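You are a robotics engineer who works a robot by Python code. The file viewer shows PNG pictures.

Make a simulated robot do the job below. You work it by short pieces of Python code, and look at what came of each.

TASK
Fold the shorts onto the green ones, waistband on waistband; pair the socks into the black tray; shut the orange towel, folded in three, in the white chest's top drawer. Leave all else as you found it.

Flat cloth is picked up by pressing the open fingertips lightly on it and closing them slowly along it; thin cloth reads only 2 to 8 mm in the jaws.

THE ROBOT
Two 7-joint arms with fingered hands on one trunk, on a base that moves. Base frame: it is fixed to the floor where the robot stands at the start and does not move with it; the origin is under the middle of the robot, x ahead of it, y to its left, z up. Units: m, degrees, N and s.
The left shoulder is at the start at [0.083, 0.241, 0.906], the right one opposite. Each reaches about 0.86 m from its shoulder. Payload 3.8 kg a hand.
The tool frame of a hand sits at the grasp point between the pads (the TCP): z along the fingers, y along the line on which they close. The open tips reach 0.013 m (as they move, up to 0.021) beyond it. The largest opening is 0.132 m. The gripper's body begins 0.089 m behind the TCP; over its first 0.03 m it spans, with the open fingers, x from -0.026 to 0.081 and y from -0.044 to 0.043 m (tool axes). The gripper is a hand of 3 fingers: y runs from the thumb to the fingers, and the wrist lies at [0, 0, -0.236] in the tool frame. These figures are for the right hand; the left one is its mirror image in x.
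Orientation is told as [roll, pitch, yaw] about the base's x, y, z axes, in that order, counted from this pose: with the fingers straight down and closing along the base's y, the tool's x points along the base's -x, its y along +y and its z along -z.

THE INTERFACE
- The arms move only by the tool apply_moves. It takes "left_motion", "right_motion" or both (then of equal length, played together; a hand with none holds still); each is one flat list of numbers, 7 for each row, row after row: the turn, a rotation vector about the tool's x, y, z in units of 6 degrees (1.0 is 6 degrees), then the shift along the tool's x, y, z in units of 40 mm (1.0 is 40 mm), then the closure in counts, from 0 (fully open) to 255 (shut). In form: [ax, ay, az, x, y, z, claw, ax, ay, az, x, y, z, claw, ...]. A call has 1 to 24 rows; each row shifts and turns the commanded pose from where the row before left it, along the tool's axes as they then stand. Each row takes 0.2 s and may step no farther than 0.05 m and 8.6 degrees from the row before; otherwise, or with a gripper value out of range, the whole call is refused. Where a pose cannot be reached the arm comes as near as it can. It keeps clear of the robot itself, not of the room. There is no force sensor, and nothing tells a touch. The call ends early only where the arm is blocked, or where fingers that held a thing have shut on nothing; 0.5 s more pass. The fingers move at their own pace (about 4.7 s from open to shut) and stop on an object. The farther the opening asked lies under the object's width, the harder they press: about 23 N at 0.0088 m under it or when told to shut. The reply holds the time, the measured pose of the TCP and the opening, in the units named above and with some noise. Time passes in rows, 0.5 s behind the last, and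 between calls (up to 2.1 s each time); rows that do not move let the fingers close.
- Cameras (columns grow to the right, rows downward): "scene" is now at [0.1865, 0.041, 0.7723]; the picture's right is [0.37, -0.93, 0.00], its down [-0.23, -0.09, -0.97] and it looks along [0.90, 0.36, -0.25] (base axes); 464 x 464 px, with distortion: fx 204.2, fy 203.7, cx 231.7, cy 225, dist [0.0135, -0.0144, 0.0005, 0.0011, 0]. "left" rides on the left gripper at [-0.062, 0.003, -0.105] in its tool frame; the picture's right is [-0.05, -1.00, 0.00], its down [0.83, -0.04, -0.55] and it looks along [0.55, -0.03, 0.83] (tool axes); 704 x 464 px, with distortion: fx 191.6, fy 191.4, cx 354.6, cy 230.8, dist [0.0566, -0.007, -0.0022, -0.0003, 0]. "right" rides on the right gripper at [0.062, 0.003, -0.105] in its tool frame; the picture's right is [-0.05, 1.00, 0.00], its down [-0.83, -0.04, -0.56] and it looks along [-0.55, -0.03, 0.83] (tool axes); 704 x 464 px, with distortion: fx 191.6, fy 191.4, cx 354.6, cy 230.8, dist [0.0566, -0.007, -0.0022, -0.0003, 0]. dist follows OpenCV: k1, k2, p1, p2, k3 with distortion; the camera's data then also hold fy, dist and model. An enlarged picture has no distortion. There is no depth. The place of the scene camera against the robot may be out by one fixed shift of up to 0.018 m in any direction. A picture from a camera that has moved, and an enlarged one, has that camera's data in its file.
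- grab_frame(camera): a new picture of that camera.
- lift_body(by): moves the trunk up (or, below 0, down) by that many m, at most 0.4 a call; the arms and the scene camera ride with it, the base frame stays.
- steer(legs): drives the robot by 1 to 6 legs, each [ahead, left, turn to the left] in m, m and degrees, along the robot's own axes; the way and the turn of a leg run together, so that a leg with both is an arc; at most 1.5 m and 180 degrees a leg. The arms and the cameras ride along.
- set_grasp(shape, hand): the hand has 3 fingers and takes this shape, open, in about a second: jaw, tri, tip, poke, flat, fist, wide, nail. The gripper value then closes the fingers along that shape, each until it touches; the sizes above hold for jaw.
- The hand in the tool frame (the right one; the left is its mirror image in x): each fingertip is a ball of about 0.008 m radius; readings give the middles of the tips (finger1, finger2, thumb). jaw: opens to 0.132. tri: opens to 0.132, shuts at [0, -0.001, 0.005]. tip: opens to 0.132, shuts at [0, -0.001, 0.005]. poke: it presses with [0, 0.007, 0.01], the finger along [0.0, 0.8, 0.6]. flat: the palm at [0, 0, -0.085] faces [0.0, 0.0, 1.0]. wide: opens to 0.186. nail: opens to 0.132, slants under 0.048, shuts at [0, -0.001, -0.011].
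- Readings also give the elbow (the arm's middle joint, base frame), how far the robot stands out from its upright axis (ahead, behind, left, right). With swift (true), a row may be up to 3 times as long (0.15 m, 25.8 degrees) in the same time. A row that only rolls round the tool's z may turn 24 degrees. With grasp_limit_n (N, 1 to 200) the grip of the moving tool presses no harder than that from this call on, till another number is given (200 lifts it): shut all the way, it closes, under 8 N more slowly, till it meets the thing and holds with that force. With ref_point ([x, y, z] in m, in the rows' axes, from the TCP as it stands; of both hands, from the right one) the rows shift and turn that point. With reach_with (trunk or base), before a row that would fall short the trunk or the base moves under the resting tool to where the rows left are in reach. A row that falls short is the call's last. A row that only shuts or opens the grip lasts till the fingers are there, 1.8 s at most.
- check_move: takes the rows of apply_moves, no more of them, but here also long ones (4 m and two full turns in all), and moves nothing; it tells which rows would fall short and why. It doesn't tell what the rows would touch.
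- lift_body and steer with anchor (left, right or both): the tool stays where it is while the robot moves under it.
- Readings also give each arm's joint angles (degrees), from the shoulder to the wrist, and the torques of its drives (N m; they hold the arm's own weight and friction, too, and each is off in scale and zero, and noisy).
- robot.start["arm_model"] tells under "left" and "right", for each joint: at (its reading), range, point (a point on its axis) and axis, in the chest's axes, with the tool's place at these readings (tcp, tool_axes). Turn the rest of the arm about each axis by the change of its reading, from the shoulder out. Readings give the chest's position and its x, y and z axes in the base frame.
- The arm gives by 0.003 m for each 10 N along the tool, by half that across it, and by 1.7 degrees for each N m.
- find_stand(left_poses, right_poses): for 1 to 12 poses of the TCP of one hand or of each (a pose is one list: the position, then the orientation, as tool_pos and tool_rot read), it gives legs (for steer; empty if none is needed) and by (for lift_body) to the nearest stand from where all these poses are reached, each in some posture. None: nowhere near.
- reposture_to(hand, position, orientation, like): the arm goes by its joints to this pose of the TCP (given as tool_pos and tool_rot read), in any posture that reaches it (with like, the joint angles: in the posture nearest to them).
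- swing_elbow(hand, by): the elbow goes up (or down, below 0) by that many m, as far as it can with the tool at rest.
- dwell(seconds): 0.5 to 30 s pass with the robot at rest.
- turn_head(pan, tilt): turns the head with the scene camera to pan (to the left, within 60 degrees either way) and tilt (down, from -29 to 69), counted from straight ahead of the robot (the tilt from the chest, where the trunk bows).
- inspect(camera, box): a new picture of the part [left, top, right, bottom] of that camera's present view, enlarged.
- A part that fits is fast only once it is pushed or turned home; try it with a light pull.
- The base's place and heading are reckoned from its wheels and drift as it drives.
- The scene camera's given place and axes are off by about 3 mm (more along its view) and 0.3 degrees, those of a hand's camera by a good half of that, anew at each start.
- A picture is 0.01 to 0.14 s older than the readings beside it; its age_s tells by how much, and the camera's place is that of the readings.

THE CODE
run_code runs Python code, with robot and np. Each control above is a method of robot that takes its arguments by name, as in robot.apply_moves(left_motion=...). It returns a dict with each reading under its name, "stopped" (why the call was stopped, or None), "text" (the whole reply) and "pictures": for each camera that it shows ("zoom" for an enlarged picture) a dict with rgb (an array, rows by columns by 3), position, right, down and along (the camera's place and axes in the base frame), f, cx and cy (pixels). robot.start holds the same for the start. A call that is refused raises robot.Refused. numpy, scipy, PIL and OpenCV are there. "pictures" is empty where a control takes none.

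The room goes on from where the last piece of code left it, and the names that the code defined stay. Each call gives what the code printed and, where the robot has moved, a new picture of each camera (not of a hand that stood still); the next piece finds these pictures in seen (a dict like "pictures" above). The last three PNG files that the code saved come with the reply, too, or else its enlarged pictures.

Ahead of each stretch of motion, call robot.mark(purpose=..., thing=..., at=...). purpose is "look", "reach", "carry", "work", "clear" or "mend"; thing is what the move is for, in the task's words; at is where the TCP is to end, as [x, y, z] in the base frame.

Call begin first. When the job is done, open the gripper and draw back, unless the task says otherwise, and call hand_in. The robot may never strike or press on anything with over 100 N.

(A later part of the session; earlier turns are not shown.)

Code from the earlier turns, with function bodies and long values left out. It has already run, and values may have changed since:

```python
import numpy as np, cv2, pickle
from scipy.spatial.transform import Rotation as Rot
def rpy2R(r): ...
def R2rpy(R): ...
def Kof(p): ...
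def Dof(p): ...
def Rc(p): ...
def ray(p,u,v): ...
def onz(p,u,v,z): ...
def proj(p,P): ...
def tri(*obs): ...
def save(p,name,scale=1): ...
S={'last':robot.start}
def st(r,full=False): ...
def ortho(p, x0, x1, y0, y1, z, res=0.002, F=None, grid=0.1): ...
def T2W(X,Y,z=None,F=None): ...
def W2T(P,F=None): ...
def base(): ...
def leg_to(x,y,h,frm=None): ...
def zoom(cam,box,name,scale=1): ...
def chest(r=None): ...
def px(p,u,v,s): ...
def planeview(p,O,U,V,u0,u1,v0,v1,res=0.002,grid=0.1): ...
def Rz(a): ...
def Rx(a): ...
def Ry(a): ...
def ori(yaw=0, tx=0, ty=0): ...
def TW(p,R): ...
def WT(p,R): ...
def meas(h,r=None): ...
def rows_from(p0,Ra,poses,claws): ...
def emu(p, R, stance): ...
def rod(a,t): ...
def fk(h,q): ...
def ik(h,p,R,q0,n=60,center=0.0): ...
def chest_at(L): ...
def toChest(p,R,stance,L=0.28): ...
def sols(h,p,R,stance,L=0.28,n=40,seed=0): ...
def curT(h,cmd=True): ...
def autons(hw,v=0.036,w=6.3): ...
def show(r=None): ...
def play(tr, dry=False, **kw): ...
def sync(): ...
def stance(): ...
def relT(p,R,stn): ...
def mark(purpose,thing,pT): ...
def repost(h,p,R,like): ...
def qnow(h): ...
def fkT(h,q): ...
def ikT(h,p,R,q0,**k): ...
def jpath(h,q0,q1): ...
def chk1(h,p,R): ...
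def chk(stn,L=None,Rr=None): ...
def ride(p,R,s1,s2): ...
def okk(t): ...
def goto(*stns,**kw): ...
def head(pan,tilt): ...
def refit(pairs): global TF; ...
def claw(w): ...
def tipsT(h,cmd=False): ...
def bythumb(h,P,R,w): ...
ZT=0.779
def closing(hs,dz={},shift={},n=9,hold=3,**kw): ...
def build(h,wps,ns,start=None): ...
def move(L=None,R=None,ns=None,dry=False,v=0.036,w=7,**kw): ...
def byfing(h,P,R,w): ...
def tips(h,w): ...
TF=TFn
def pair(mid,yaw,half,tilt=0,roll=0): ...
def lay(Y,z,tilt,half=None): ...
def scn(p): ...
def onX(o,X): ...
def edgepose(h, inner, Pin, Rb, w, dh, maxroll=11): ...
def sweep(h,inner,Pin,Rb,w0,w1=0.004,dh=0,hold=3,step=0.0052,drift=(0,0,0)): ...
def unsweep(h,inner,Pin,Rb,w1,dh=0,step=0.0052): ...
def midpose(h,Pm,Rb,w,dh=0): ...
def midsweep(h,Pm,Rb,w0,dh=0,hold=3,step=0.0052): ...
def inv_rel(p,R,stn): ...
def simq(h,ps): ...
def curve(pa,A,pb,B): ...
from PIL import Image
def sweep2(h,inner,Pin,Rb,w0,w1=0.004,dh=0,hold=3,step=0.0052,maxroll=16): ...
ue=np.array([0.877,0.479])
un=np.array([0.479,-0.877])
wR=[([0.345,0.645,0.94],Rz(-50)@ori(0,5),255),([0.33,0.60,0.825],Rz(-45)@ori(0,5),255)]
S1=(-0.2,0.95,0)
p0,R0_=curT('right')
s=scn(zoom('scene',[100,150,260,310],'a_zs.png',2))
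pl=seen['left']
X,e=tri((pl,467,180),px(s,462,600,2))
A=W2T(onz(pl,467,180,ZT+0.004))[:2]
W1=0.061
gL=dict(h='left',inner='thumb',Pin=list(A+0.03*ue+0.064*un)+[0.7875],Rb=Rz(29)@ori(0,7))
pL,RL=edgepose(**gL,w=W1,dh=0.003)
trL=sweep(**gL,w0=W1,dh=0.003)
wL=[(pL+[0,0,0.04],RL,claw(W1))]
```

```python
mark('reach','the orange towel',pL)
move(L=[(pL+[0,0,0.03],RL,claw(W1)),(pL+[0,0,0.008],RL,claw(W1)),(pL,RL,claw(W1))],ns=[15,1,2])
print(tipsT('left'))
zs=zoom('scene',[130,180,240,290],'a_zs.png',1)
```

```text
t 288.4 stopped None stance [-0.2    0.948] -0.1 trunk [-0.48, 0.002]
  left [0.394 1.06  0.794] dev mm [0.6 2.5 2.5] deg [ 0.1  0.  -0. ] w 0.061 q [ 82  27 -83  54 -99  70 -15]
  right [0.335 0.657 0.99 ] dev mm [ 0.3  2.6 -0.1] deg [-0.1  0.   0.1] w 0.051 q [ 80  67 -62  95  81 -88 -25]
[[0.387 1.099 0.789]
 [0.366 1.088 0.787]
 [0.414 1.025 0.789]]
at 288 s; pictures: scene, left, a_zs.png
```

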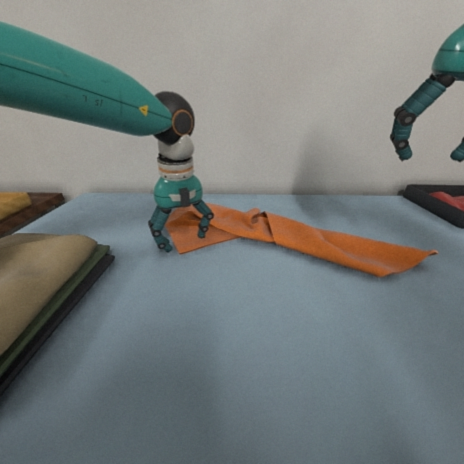

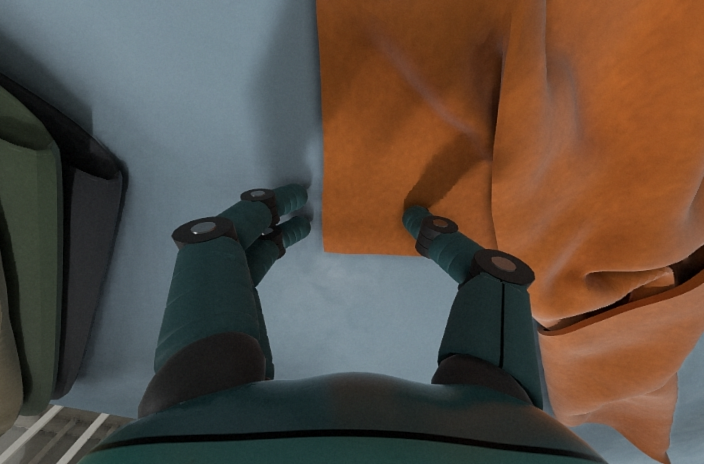

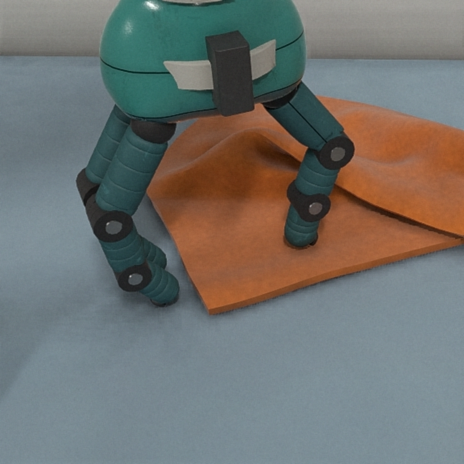

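```python
trL=sweep(**gL,w0=W1,dh=0.003)
play({'left':trL})
print(tipsT('left'),S['last']['left_fingertips'])
zs=zoom('scene',[140,190,240,290],'a_zs.png',1)
zl=zoom('left',[270,140,450,290],'a_zl.png')
```

```text
t 291.3 stopped None stance [-0.2    0.948] -0.1 trunk [-0.48, 0.002]
  left [0.409 1.033 0.791] dev mm [-0.2  3.5  2.6] deg [ 0.  -0.2  0.1] w 0.0122 q [ 83  20 -83  43 -98  70 -19]
  right [0.335 0.657 0.99 ] dev mm [0.2 2.8 0.4] deg [-0.1 -0.1  0.1] w 0.051 q [ 80  67 -62  95  81 -88 -25]
[[0.416 1.046 0.789]
 [0.395 1.035 0.788]
 [0.413 1.027 0.792]] [[-0.0119, 0.0084, 0.0033], [0.0121, 0.0089, 0.0019], [-0.0002, -0.0068, -0.0004]]
at 291 s; pictures: scene, left, a_zs.png, a_zl.png
```

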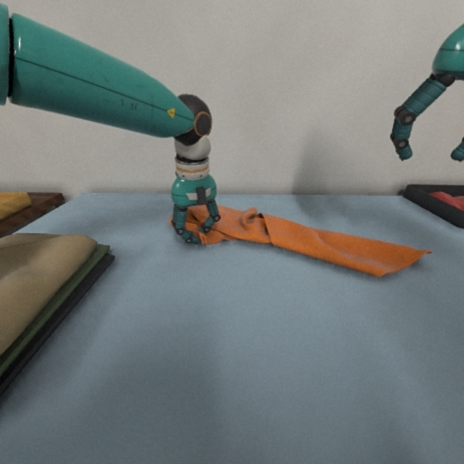

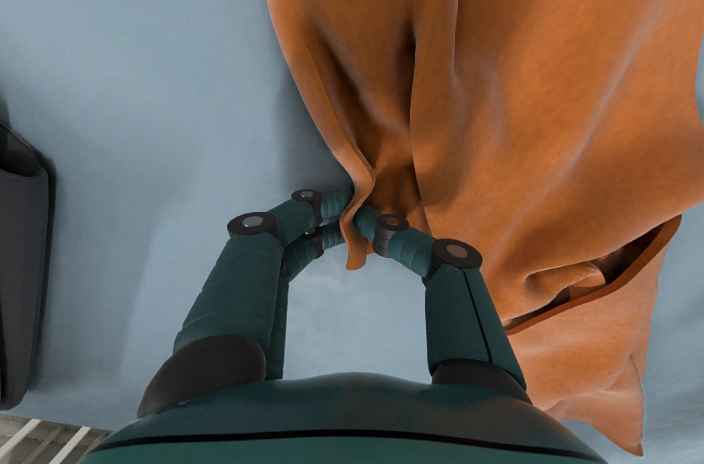

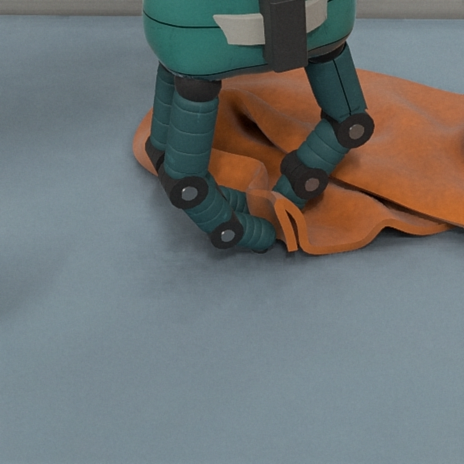

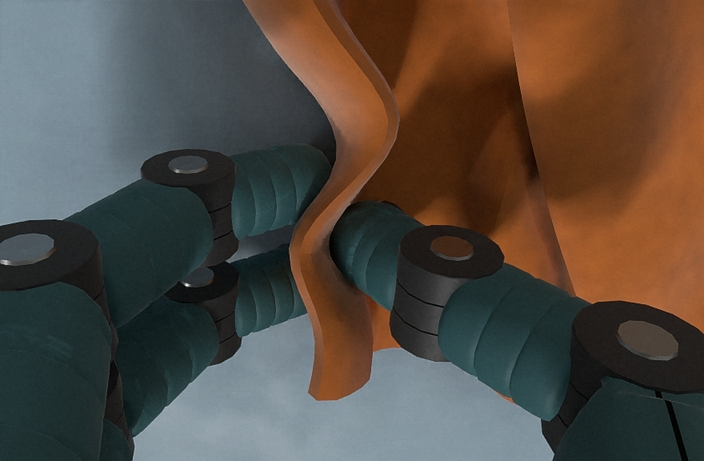

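```python
sync()
p0,R0_=curT('left')
wL=[(p0+[-0.012,0,0.02],R0_,255),([0.27,1.01,0.84],Rz(15)@ori(0,0),255),([0.145,0.98,0.84],Rz(8)@ori(0,-5),255)]
pr0,Rr0=curT('right')
wR=[(pr0+[0,0.01,0],Rr0,claw(W1)),([0.36,0.76,0.97],Rz(-8)@ori(0,12),claw(W1)),([0.37,0.88,0.94],Rz(0)@ori(0,10),claw(W1))]
mark('work','the orange towel',wL[-1][0])
move(L=wL,R=wR,ns=[2,5,5],dry=True)
move(L=wL,R=wR,ns=[2,5,5])
zs=zoom('scene',[110,170,350,410],'a_zs.png',2)
```

```text
rows [2, 5, 5]
every row is in reach
t 294.7 stopped None stance [-0.2    0.948] -0.1 trunk [-0.48, 0.002]
  left [0.145 0.978 0.838] dev mm [ 0.5 -1.6 -2.3] deg [-0.1  0.3 -0.1] w 0.0065 q [ 82  37 -83 109 -98  78   7]
  right [0.371 0.879 0.94 ] dev mm [ 0.8 -1.1 -0.3] deg [-0.1 -0.1  0. ] w 0.0604 q [ 87  34 -68  75  76 -86 -32]
at 295 s; pictures: scene, right, left, a_zs.png
```

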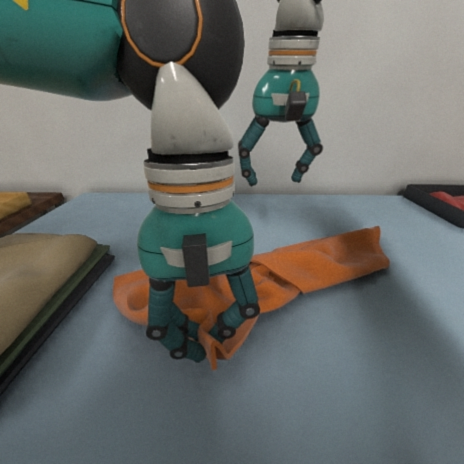

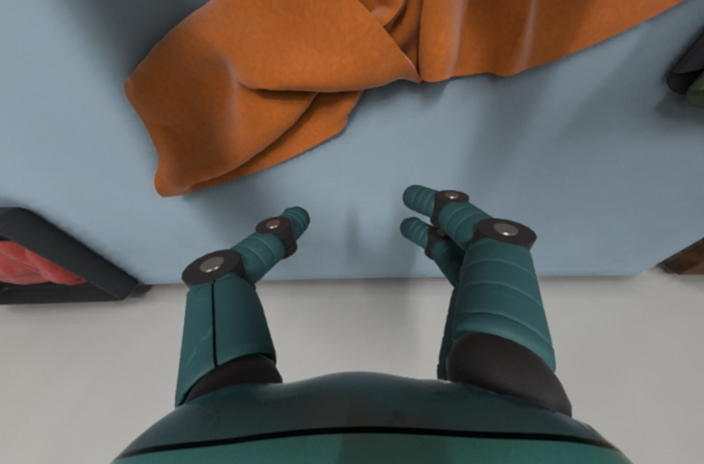

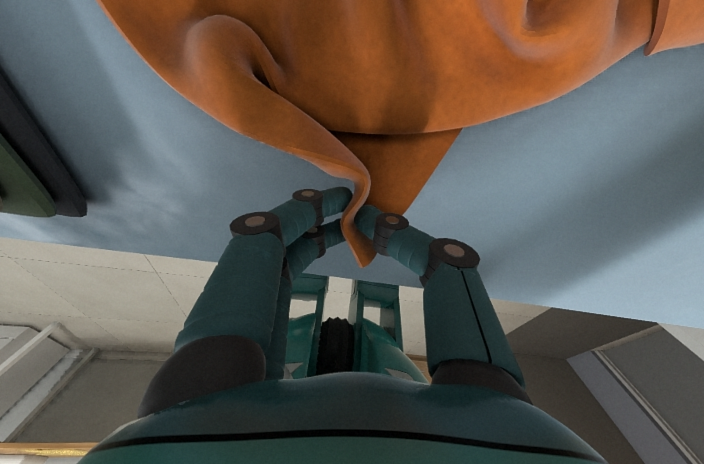

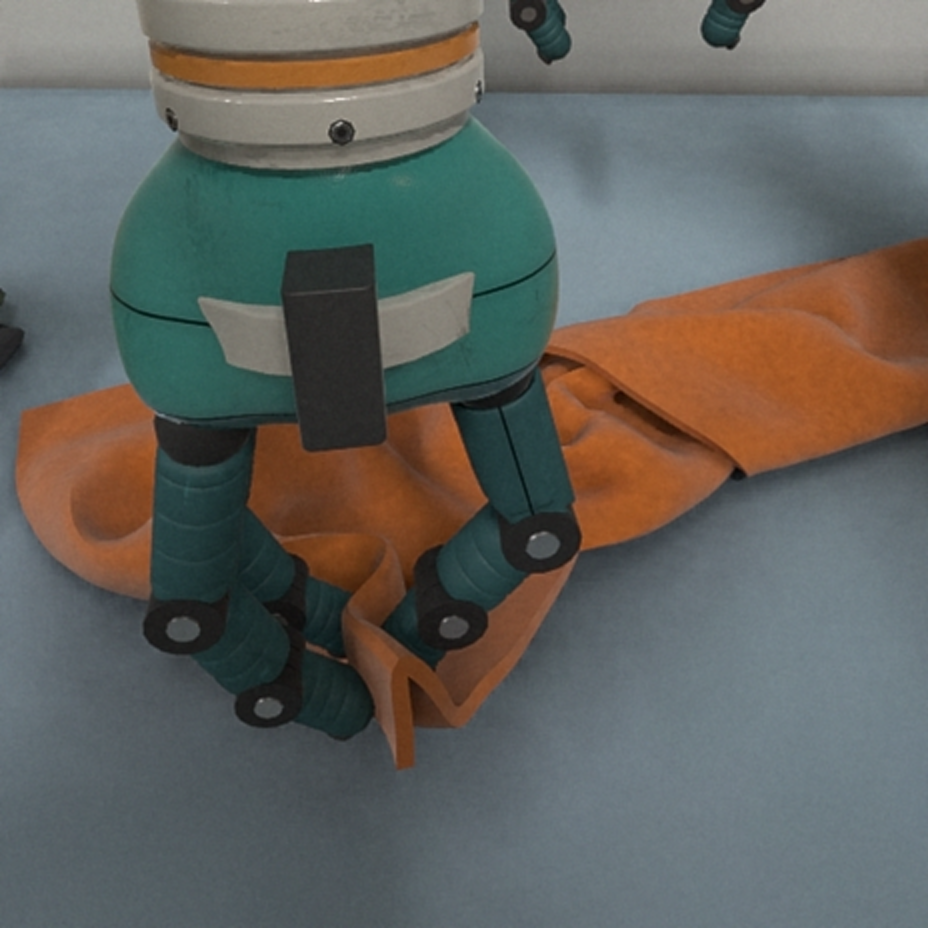

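```python
s=scn(zs);ps=scn(seen['scene']);pl=seen['left'];pr=seen['right']
print('B',W2T(onz(*px(s,22,413,2),ZT+0.004)),'edge',[W2T(onz(*px(s,u,v,2),ZT+0.004)).round(3) for u,v in[(16,480),(45,548),(125,597),(128,385)]])
print('stack',W2T(onz(ps,114,257,ZT+0.006)),W2T(onz(pl,86,215,ZT+0.006)))
a=ortho(ps,0.05,0.70,0.5,1.3,ZT+0.004,0.001,F=TF,grid=0.05)
b=ortho(pl,0.05,0.70,0.5,1.3,ZT+0.004,0.001,F=TF,grid=0.05)
c=ortho(pr,0.05,0.70,0.5,1.3,ZT+0.004,0.001,F=TF,grid=0.05)
Image.fromarray(a).save('a_o.png');Image.fromarray(b).save('a_o2.png');Image.fromarray(c).save('a_o3.png')
```

```text
B [0.287 1.171 0.783] edge [array([0.247, 1.154, 0.783]), array([0.213, 1.125, 0.783]), array([0.192, 1.086, 0.783]), array([0.306, 1.128, 0.783])]
stack [0.343 1.198 0.785] [0.065 1.209 0.785]
at 295 s; pictures: a_o.png, a_o2.png, a_o3.png
```

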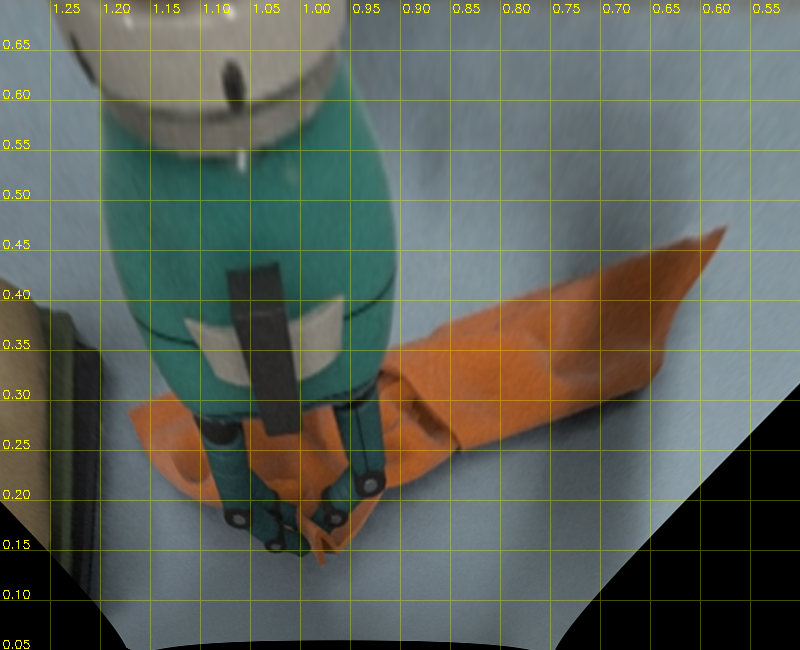

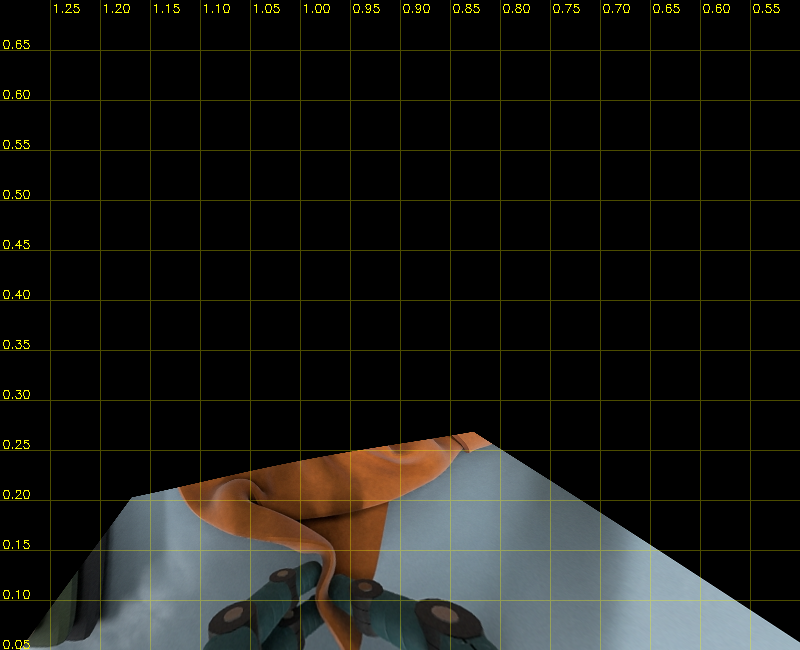

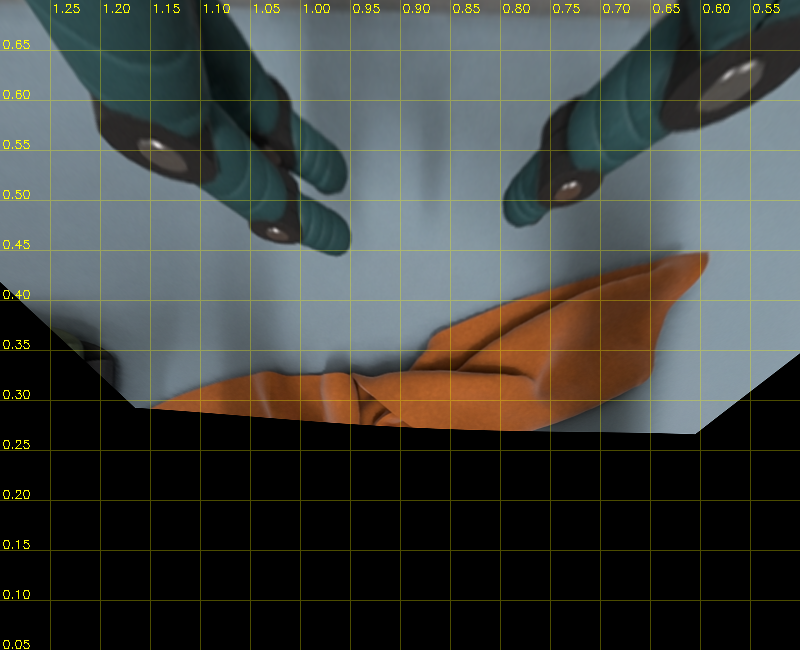

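```python
W2=0.07
wL=[([0.18,0.975,0.96],ori(-8,0),255),([0.28,0.99,1.21],ori(-52,26),255),([0.33,1.03,1.455],ori(-90,54),255)]
wR=[([0.35,0.80,1.03],ori(-15,10,8),claw(W2)),([0.30,0.73,1.13],ori(-52,10,35),claw(W2)),([0.29,0.75,1.19],Rz(-10)@ori(-90,0,72),claw(W2))]
move(L=wL,R=wR,ns=[4,9,9],dry=True)
print(simq('left',[(w[0],w[1]) for w in wL]));print(simq('right',[(w[0],w[1]) for w in wR]))
```

```text
rows [4, 9, 9]
every row is in reach
[(array([ 95.,  41., -77., 110., -87.,  85.,  -9.]), np.float64(0.0)), (array([118.,  48., -68.,  98., -88.,  96., -65.]), np.float64(0.0)), (array([ 136.,   51.,  -67.,   79., -100.,   95., -123.]), np.float64(0.0))]
[(array([ 86.,  52., -58.,  88.,  87., -89., -22.]), np.float64(0.0)), (array([ 74.,  74., -39.,  94., 114., -81.,   2.]), np.float64(0.0)), (array([ 56.,  77., -28.,  94., 145., -63.,  32.]), np.float64(0.0))]
at 295 s; pictures: scene
```

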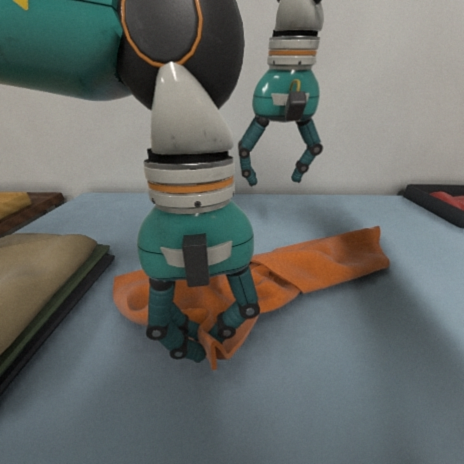

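```python
mark('carry','the orange towel',wL[-1][0])
move(L=wL,R=wR,ns=[4,10,10])
head(5,-18)
ps=robot.grab_frame(camera='scene')['pictures']['scene']
Image.fromarray(ps['rgb']).resize((928,928),Image.LANCZOS).save('a_scene.png')
```

```text
t 300.0 stopped None stance [-0.2    0.948] -0.1 trunk [-0.48, 0.002]
  left [0.332 1.03  1.452] dev mm [ 1.7  0.3 -2.5] deg [0.  0.  0.1] w 0.0054 q [ 134   50  -64   79 -103   97 -123]
  right [0.29  0.749 1.19 ] dev mm [-0.1 -0.8  0.1] deg [-0.2  0.2  0.1] w 0.0692 q [ 57  77 -29  94 146 -63  32]
at 303 s; pictures: scene, right, left, a_scene.png
```

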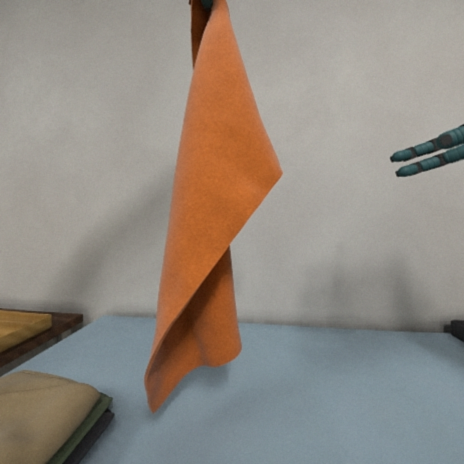

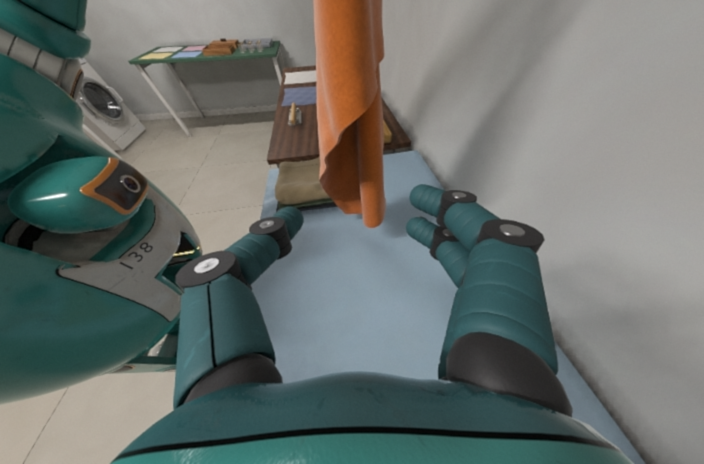

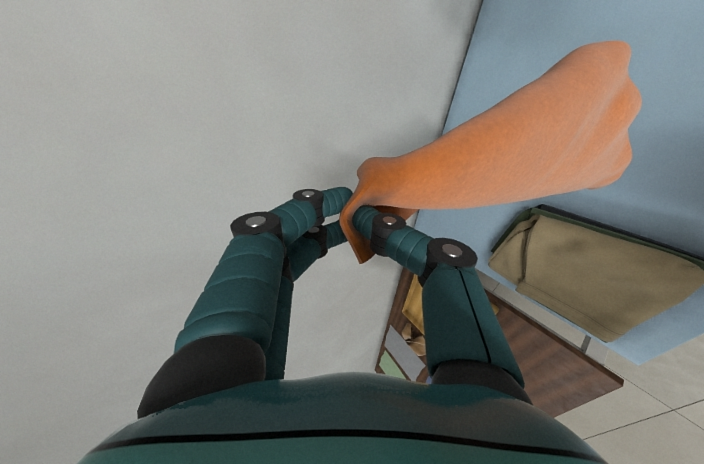

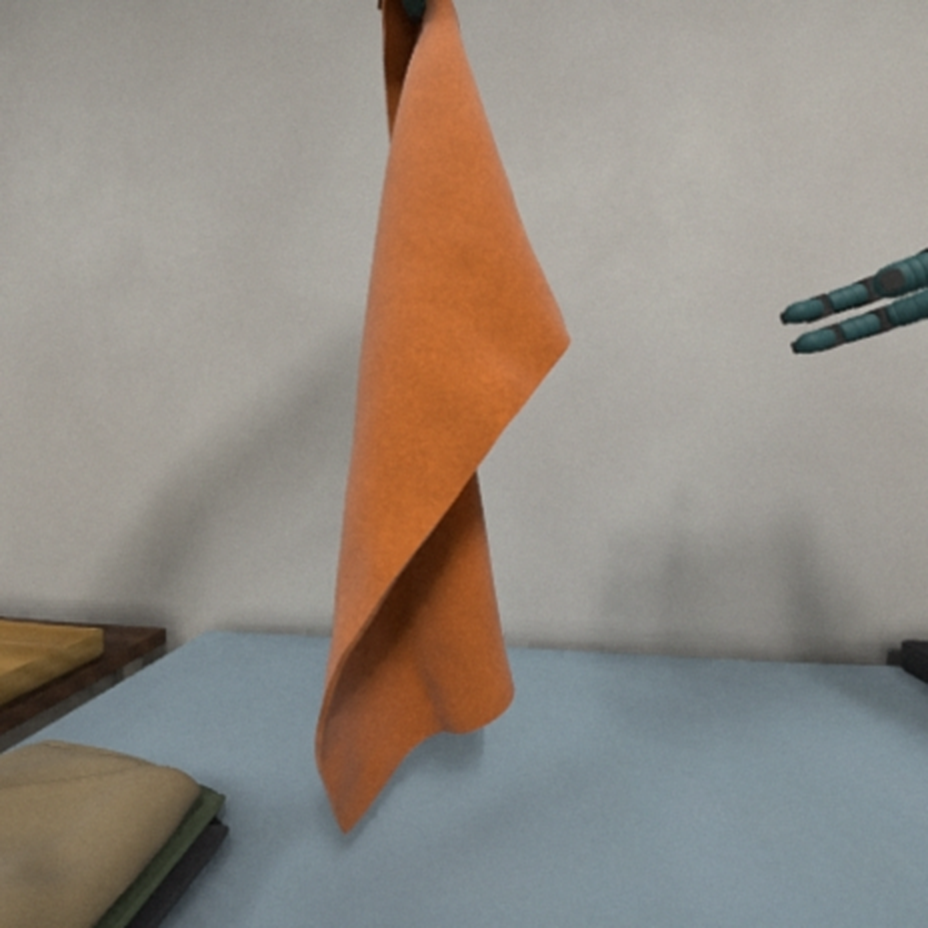

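```python
zs=zoom('scene',[215,100,335,220],'a_zs.png',2)
zr=zoom('right',[260,0,460,200],'a_zr.png',2)
zl=zoom('left',[480,10,680,210],'a_zl.png',2)
```

```text
at 307 s; pictures: a_zs.png, a_zr.png, a_zl.png
```

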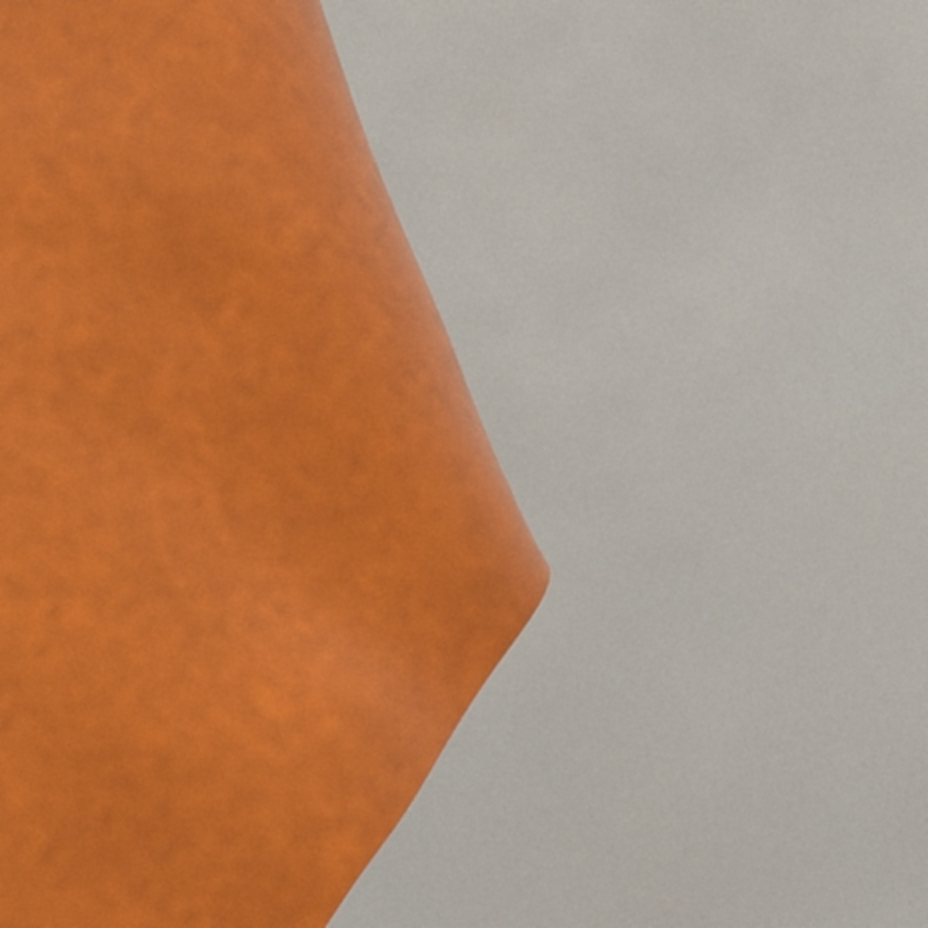

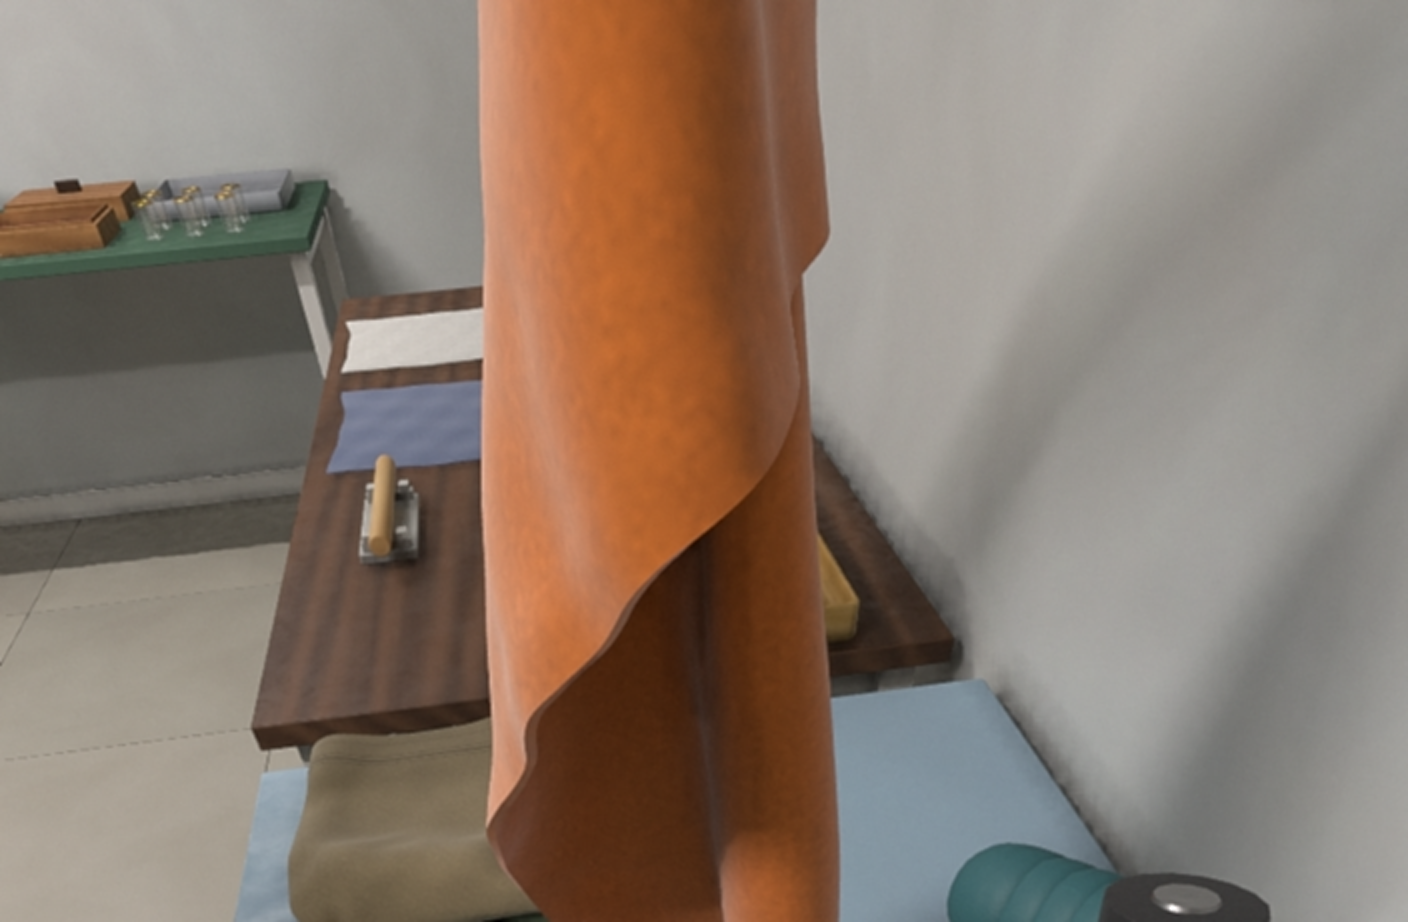

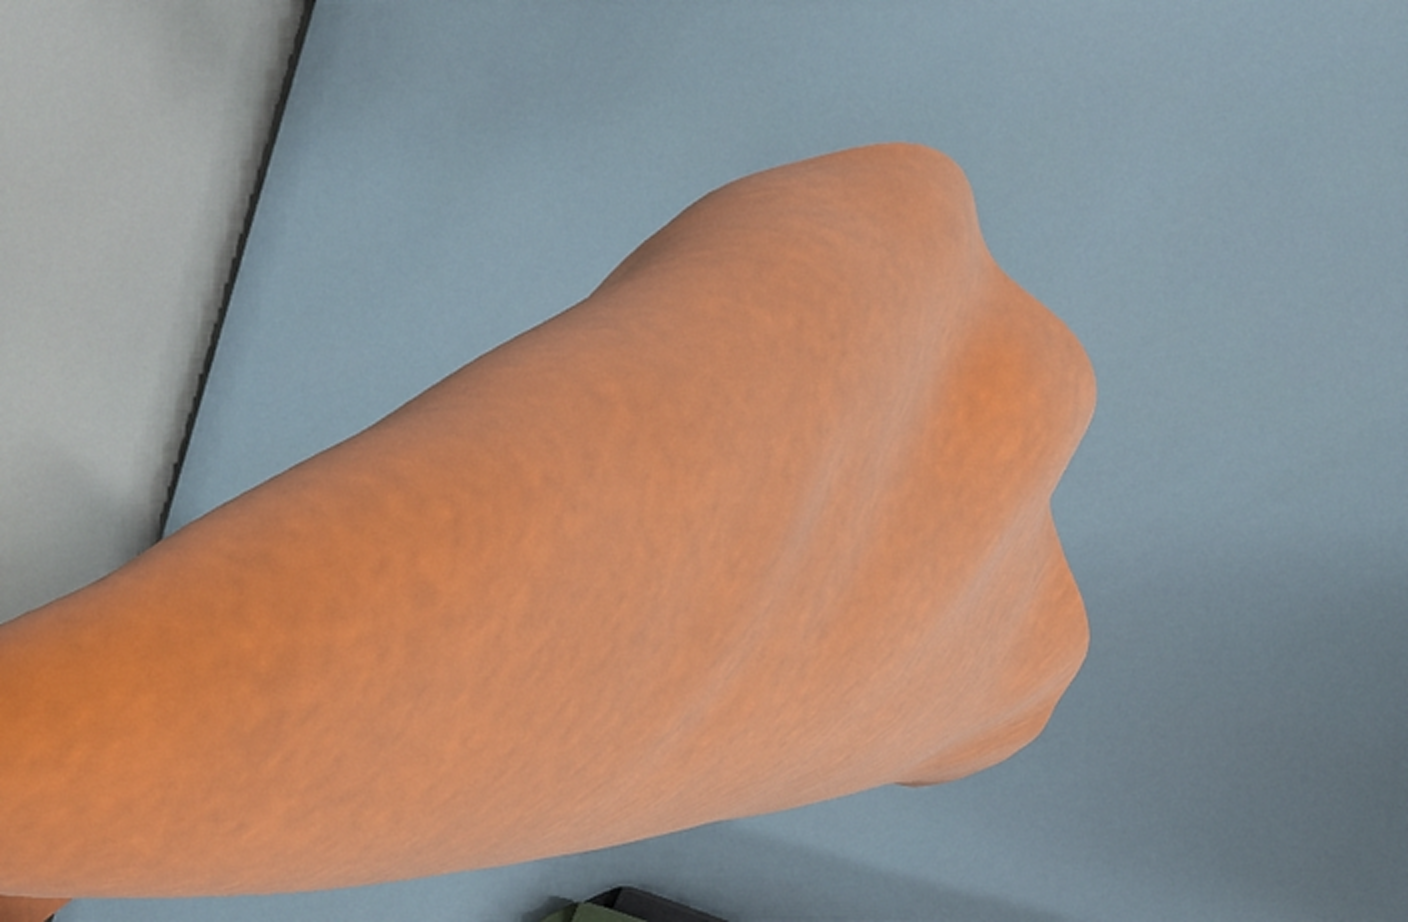

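```python
apex=tipsT('left').mean(0);print('apex',apex.round(3))
s=scn(zs);S0=scn(ps)
def along(p,u,v,Ys):
    o,d=ray(p,u,v);o=W2T(o);d=Rz(-TF[2])@d
    return [( (o+d*(Y-o[1])/d[1]).round(3).tolist(), round(float(np.linalg.norm(o+d*(Y-o[1])/d[1]-apex)),3)) for Y in Ys]
for uv in [(830,235),(795,290),(800,380),(735,505)]:
    print(uv,along(*px(zr,*uv,2),[0.93,0.96,0.99,1.02,1.05]))
# match the edge between the scene and right pictures
er=np.array([(487,828),(525,770),(535,715),(600,650),(645,585),(700,540),(750,490),(785,440),(800,380),(793,320),(802,275),(830,235)],float)
t=np.linspace(0,len(er)-1,200);er=np.c_[np.interp(t,range(len(er)),er[:,0]),np.interp(t,range(len(er)),er[:,1])]
for o in [px(s,550,575,2),px(s,470,705,2),px(s,400,815,2),px(s,327,925,2),px(S0,430,535,2),px(S0,380,607,2)]:
    r=[tri(o,px(zr,u,v,2)) for u,v in er];i=int(np.argmin([x[1][0] for x in r]));P=W2T(r[i][0]);print(er[i].round(),P.round(3),r[i][1],np.linalg.norm(P-apex).round(3))
X,e=tri(px(S0,345,833,2),(seen['right'],345,213));print('C2',W2T(X),e,np.linalg.norm(W2T(X)-apex))
zr2=zoom('right',[290,130,430,240],'a_zr2.png',1)
zs2=zoom('scene',[130,320,270,430],'a_zs2.png',2)
zl2=zoom('left',[320,120,480,280],'a_zl2.png',1)
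```

```text
apex [0.336 1.03  1.453]
(830, 235) [([0.361, 0.93, 1.23], 0.246), ([0.37, 0.96, 1.224], 0.242), ([0.38, 0.99, 1.218], 0.242), ([0.389, 1.02, 1.212], 0.247), ([0.398, 1.05, 1.206], 0.255)]
(795, 290) [([0.354, 0.93, 1.221], 0.253), ([0.362, 0.96, 1.214], 0.25), ([0.37, 0.99, 1.207], 0.251), ([0.379, 1.02, 1.2], 0.257), ([0.387, 1.05, 1.193], 0.266)]
(800, 380) [([0.356, 0.93, 1.204], 0.269), ([0.364, 0.96, 1.195], 0.269), ([0.373, 0.99, 1.186], 0.273), ([0.382, 1.02, 1.177], 0.28), ([0.39, 1.05, 1.168], 0.291)]
(735, 505) [([0.34, 0.93, 1.178], 0.292), ([0.347, 0.96, 1.166], 0.295), ([0.353, 0.99, 1.154], 0.302), ([0.36, 1.02, 1.142], 0.312), ([0.367, 1.05, 1.13], 0.325)]
[751. 489.] [0.339 0.91  1.189] [0.0001, 0.0001] 0.29
[637. 597.] [0.312 0.929 1.159] [0.0001, 0.0001] 0.312
[595. 655.] [0.3   0.943 1.137] [0.0002, 0.0002] 0.33
[552. 698.] [0.285 0.957 1.117] [0.0001, 0.0001] 0.347
[523. 773.] [0.269 1.011 1.056] [0.0001, 0.0001] 0.403
[493. 818.] [0.251 1.038 1.017] [0.0003, 0.0003] 0.444
C2 [0.304 1.084 0.837] [0.0077, 0.0077] 0.6190663568965039
at 311 s; pictures: a_zr2.png, a_zs2.png, a_zl2.png
```

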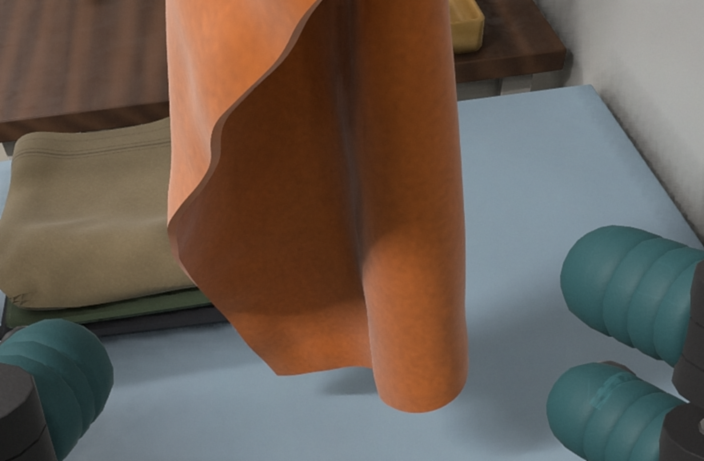

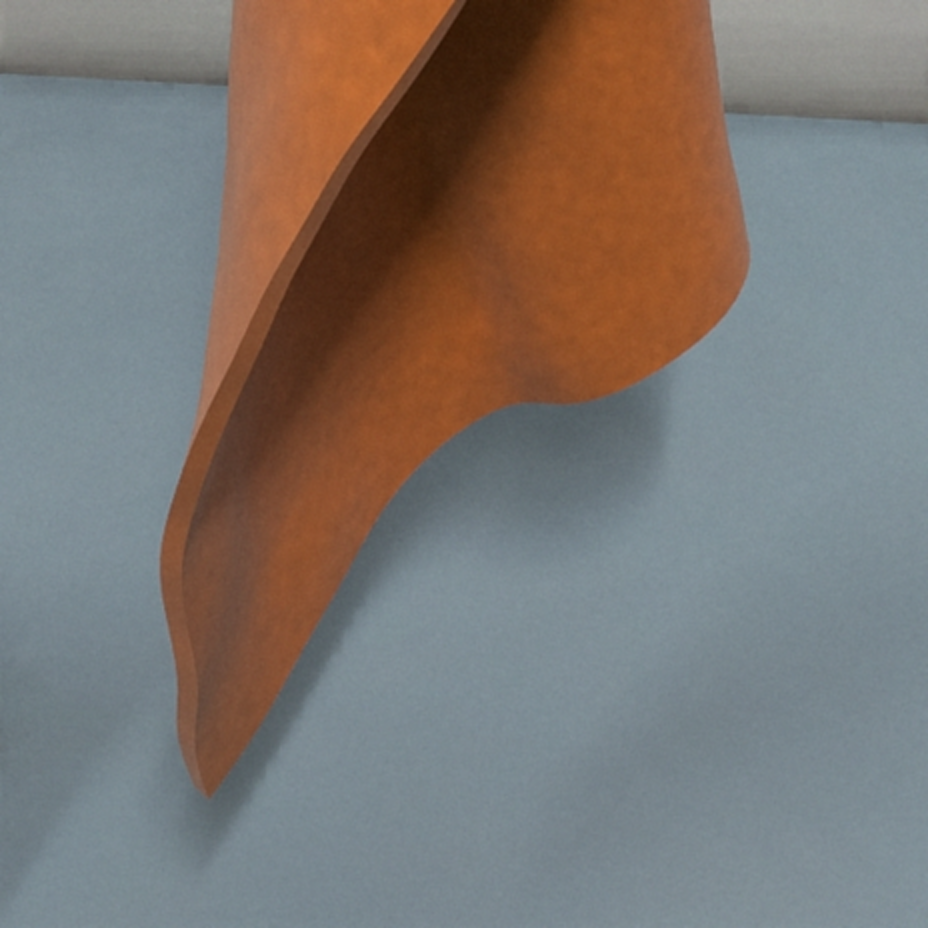

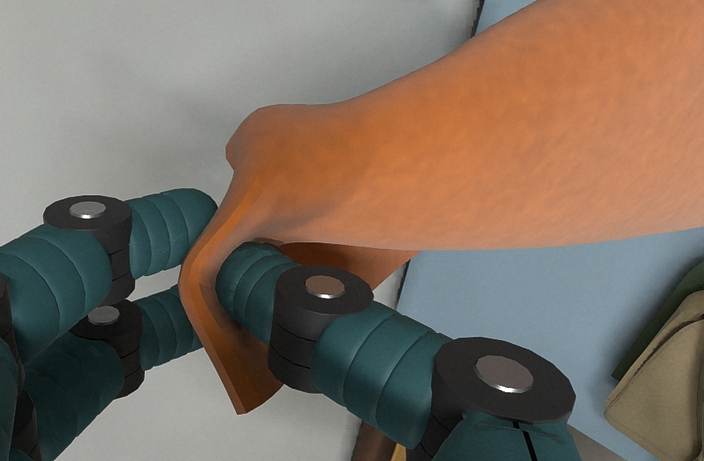

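```python
for P in ([0.30,1.0,1.43],[0.24,0.98,1.43],[0.2,0.93,1.43]):
  for t in (54,70):
    q=qnow('left');out=[]
    p0,R0_=curT('left')
    for a in range(-15,-151,-15):
        f=min(1,a/-90);p=p0+(np.array(P)-p0)*f
        q,e=ikT('left',p,Rz(a)@ori(-90,54+(t-54)*f),q,center=0.03,n=30)
        if e<0.004: out=(a,q.round(0))
        else: break
    print(P,t,out)
```

```text
[0.3, 1.0, 1.43] 54 (-45, array([ 120.,   60.,  -49.,   80.,  -78.,   80., -165.]))
[0.3, 1.0, 1.43] 70 (-45, array([ 115.,   64.,  -48.,   89.,  -80.,   70., -162.]))
[0.24, 0.98, 1.43] 54 (-45, array([ 121.,   61.,  -49.,   86.,  -78.,   80., -160.]))
[0.24, 0.98, 1.43] 70 (-60, array([ 102.,   57.,  -25.,   92.,  -80.,   78., -170.]))
[0.2, 0.93, 1.43] 54 (-60, array([ 118.,   58.,  -43.,   87.,  -70.,   80., -168.]))
[0.2, 0.93, 1.43] 70 (-60, array([ 111.,   63.,  -41.,   97.,  -73.,   66., -165.]))
at 311 s; pictures: none, as the robot has not moved
```

```python
s2=scn(zs2)
X,e=tri(px(s2,208,797,2),(zr2,277,376));print('C2',W2T(X),e,np.linalg.norm(W2T(X)-apex))
def match(o,pic,pts,scale=1):
    er=np.array(pts,float);t=np.linspace(0,len(er)-1,150);er=np.c_[np.interp(t,range(len(er)),er[:,0]),np.interp(t,range(len(er)),er[:,1])]
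    r=[tri(o,px(pic,u,v,scale)) for u,v in er];i=int(np.argmin([x[1][0] for x in r]));return W2T(r[i][0]).round(3),r[i][1][0],er[i].round()
for uv in [(180,735),(175,650),(165,570),(200,440)]: print('long',match(px(s2,*uv,2),zr2,[(277,376),(215,307),(185,272),(170,228),(215,160)]))
for uv in [(270,700),(330,605),(400,488),(470,420)]: print('short',match(px(s2,*uv,2),zr2,[(277,376),(310,373),(350,366),(372,367),(380,400),(415,412)]))
```

```text
C2 [0.297 1.091 0.816] [0.0052, 0.0052] 0.6410704905473974
long (array([0.275, 1.09 , 0.855]), 0.0002, array([244., 339.]))
long (array([0.266, 1.087, 0.88 ]), 0.0001, array([227., 320.]))
long (array([0.258, 1.085, 0.903]), 0.0001, array([210., 301.]))
long (array([0.249, 1.074, 0.934]), 0.0, array([190., 278.]))
short (array([0.348, 1.1  , 0.795]), 0.0, array([342., 367.]))
short (array([0.369, 1.091, 0.801]), 0.001, array([370., 367.]))
short (array([0.365, 1.068, 0.834]), 0.0052, array([370., 367.]))
short (array([0.361, 1.048, 0.856]), 0.005, array([370., 367.]))
at 311 s; pictures: none, as the robot has not moved
```

```python
from scipy.spatial.transform import Slerp
def simpath(h,wps,n=8,q=None):
    p0,R0_=curT(h);q=qnow(h) if q is None else q;out=[]
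    for w in wps:
        sl=Slerp([0,1],Rot.from_matrix([R0_,w[1]]));em=0
        for f in np.linspace(0,1,n+1)[1:]:
            q,e=ikT(h,p0+(np.array(w[0])-p0)*f,sl(f).as_matrix(),q,center=0.03,n=20);em=max(em,e)
        out.append((q.round(0).astype(int).tolist(),round(float(em),3)));p0,R0_=np.array(w[0]),w[1]
    return out
G=np.array([0.297,1.085,0.865])
for nm,Rg,Rm,Re in [('cam under',Rz(30)@ori(0,60),Rz(-10)@ori(-35,10,45),ori(-20,0)),('cam top',Rz(35)@ori(180,60),Rz(60)@ori(180,65),ori(-130,0))]:
    wp=[([0.26,0.87,1.03],Rm),(G-0.09*Rg[:,2],Rg),(G,Rg),([0.2,0.8,1.05],Re),([0.09,0.47,0.83],Re),([0.4,0.91,0.8],ori(-25,8))]
    print(nm);[print('  ',x) for x in simpath('right',wp)]
    print(chk(stance(),None,wp[:3]))
```

```text
cam under
   ([62, 65, -45, 119, 90, -55, 17], 0.0)
   ([76, 27, -89, 120, 3, -78, 2], 0.0)
   ([74, 20, -88, 99, 2, -64, 0], 0.0)
   ([88, 58, -56, 113, 99, -101, 5], 0.0)
   ([42, 105, -69, 117, 88, -52, -44], 0.0)
   ([80, 16, -69, 46, 69, -74, -19], 0.0)
every row is in reach
cam top
   ([59, 76, -58, 127, 72, -20, 101], 0.0)
   ([40, 19, -56, 120, -1, -71, 135], 0.0)
   ([40, 9, -51, 99, -2, -58, 128], 0.0)
   ([79, 52, -44, 113, 94, -112, 116], 0.0)
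   ([25, 104, -49, 116, 88, -55, 66], 0.0)
   ([79, 16, -68, 46, 68, -75, -20], 0.0)
every row is in reach
at 311 s; pictures: scene
```

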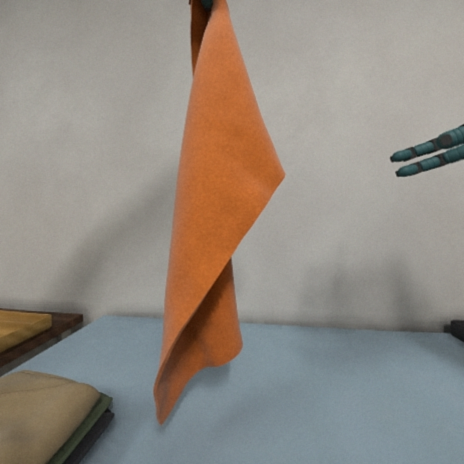

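```python
Rg=Rz(28)@ori(0,62)
wR=[([0.25,0.87,1.04],Rz(-10)@ori(-35,10,45),claw(W2)),(G-0.115*Rg[:,2],Rg,claw(W2))]
mark('reach','the orange towel',G)
move(R=wR,dry=True)
move(R=wR)
head(12,22)
zs=zoom('scene',[120,190,300,370],'a_zs.png',2)
pr=robot.grab_frame(camera='right')['pictures']['right'];save(pr,'a_right.png',2)
```

```text
rows [10, 14]
every row is in reach
t 316.0 stopped None stance [-0.2    0.948] -0.1 trunk [-0.48, 0.002]
  left [0.332 1.03  1.452] dev mm [ 1.6  0.1 -3.1] deg [-0.   0.1  0.2] w 0.0054 q [ 134   50  -64   79 -103   97 -122]
  right [0.206 1.037 0.92 ] dev mm [-0.9 -0.5  0.6] deg [-0.2  0.1  0.1] w 0.0692 q [ 78  26 -93 125   1 -85   8]
at 318 s; pictures: scene, right, a_zs.png, a_right.png
```

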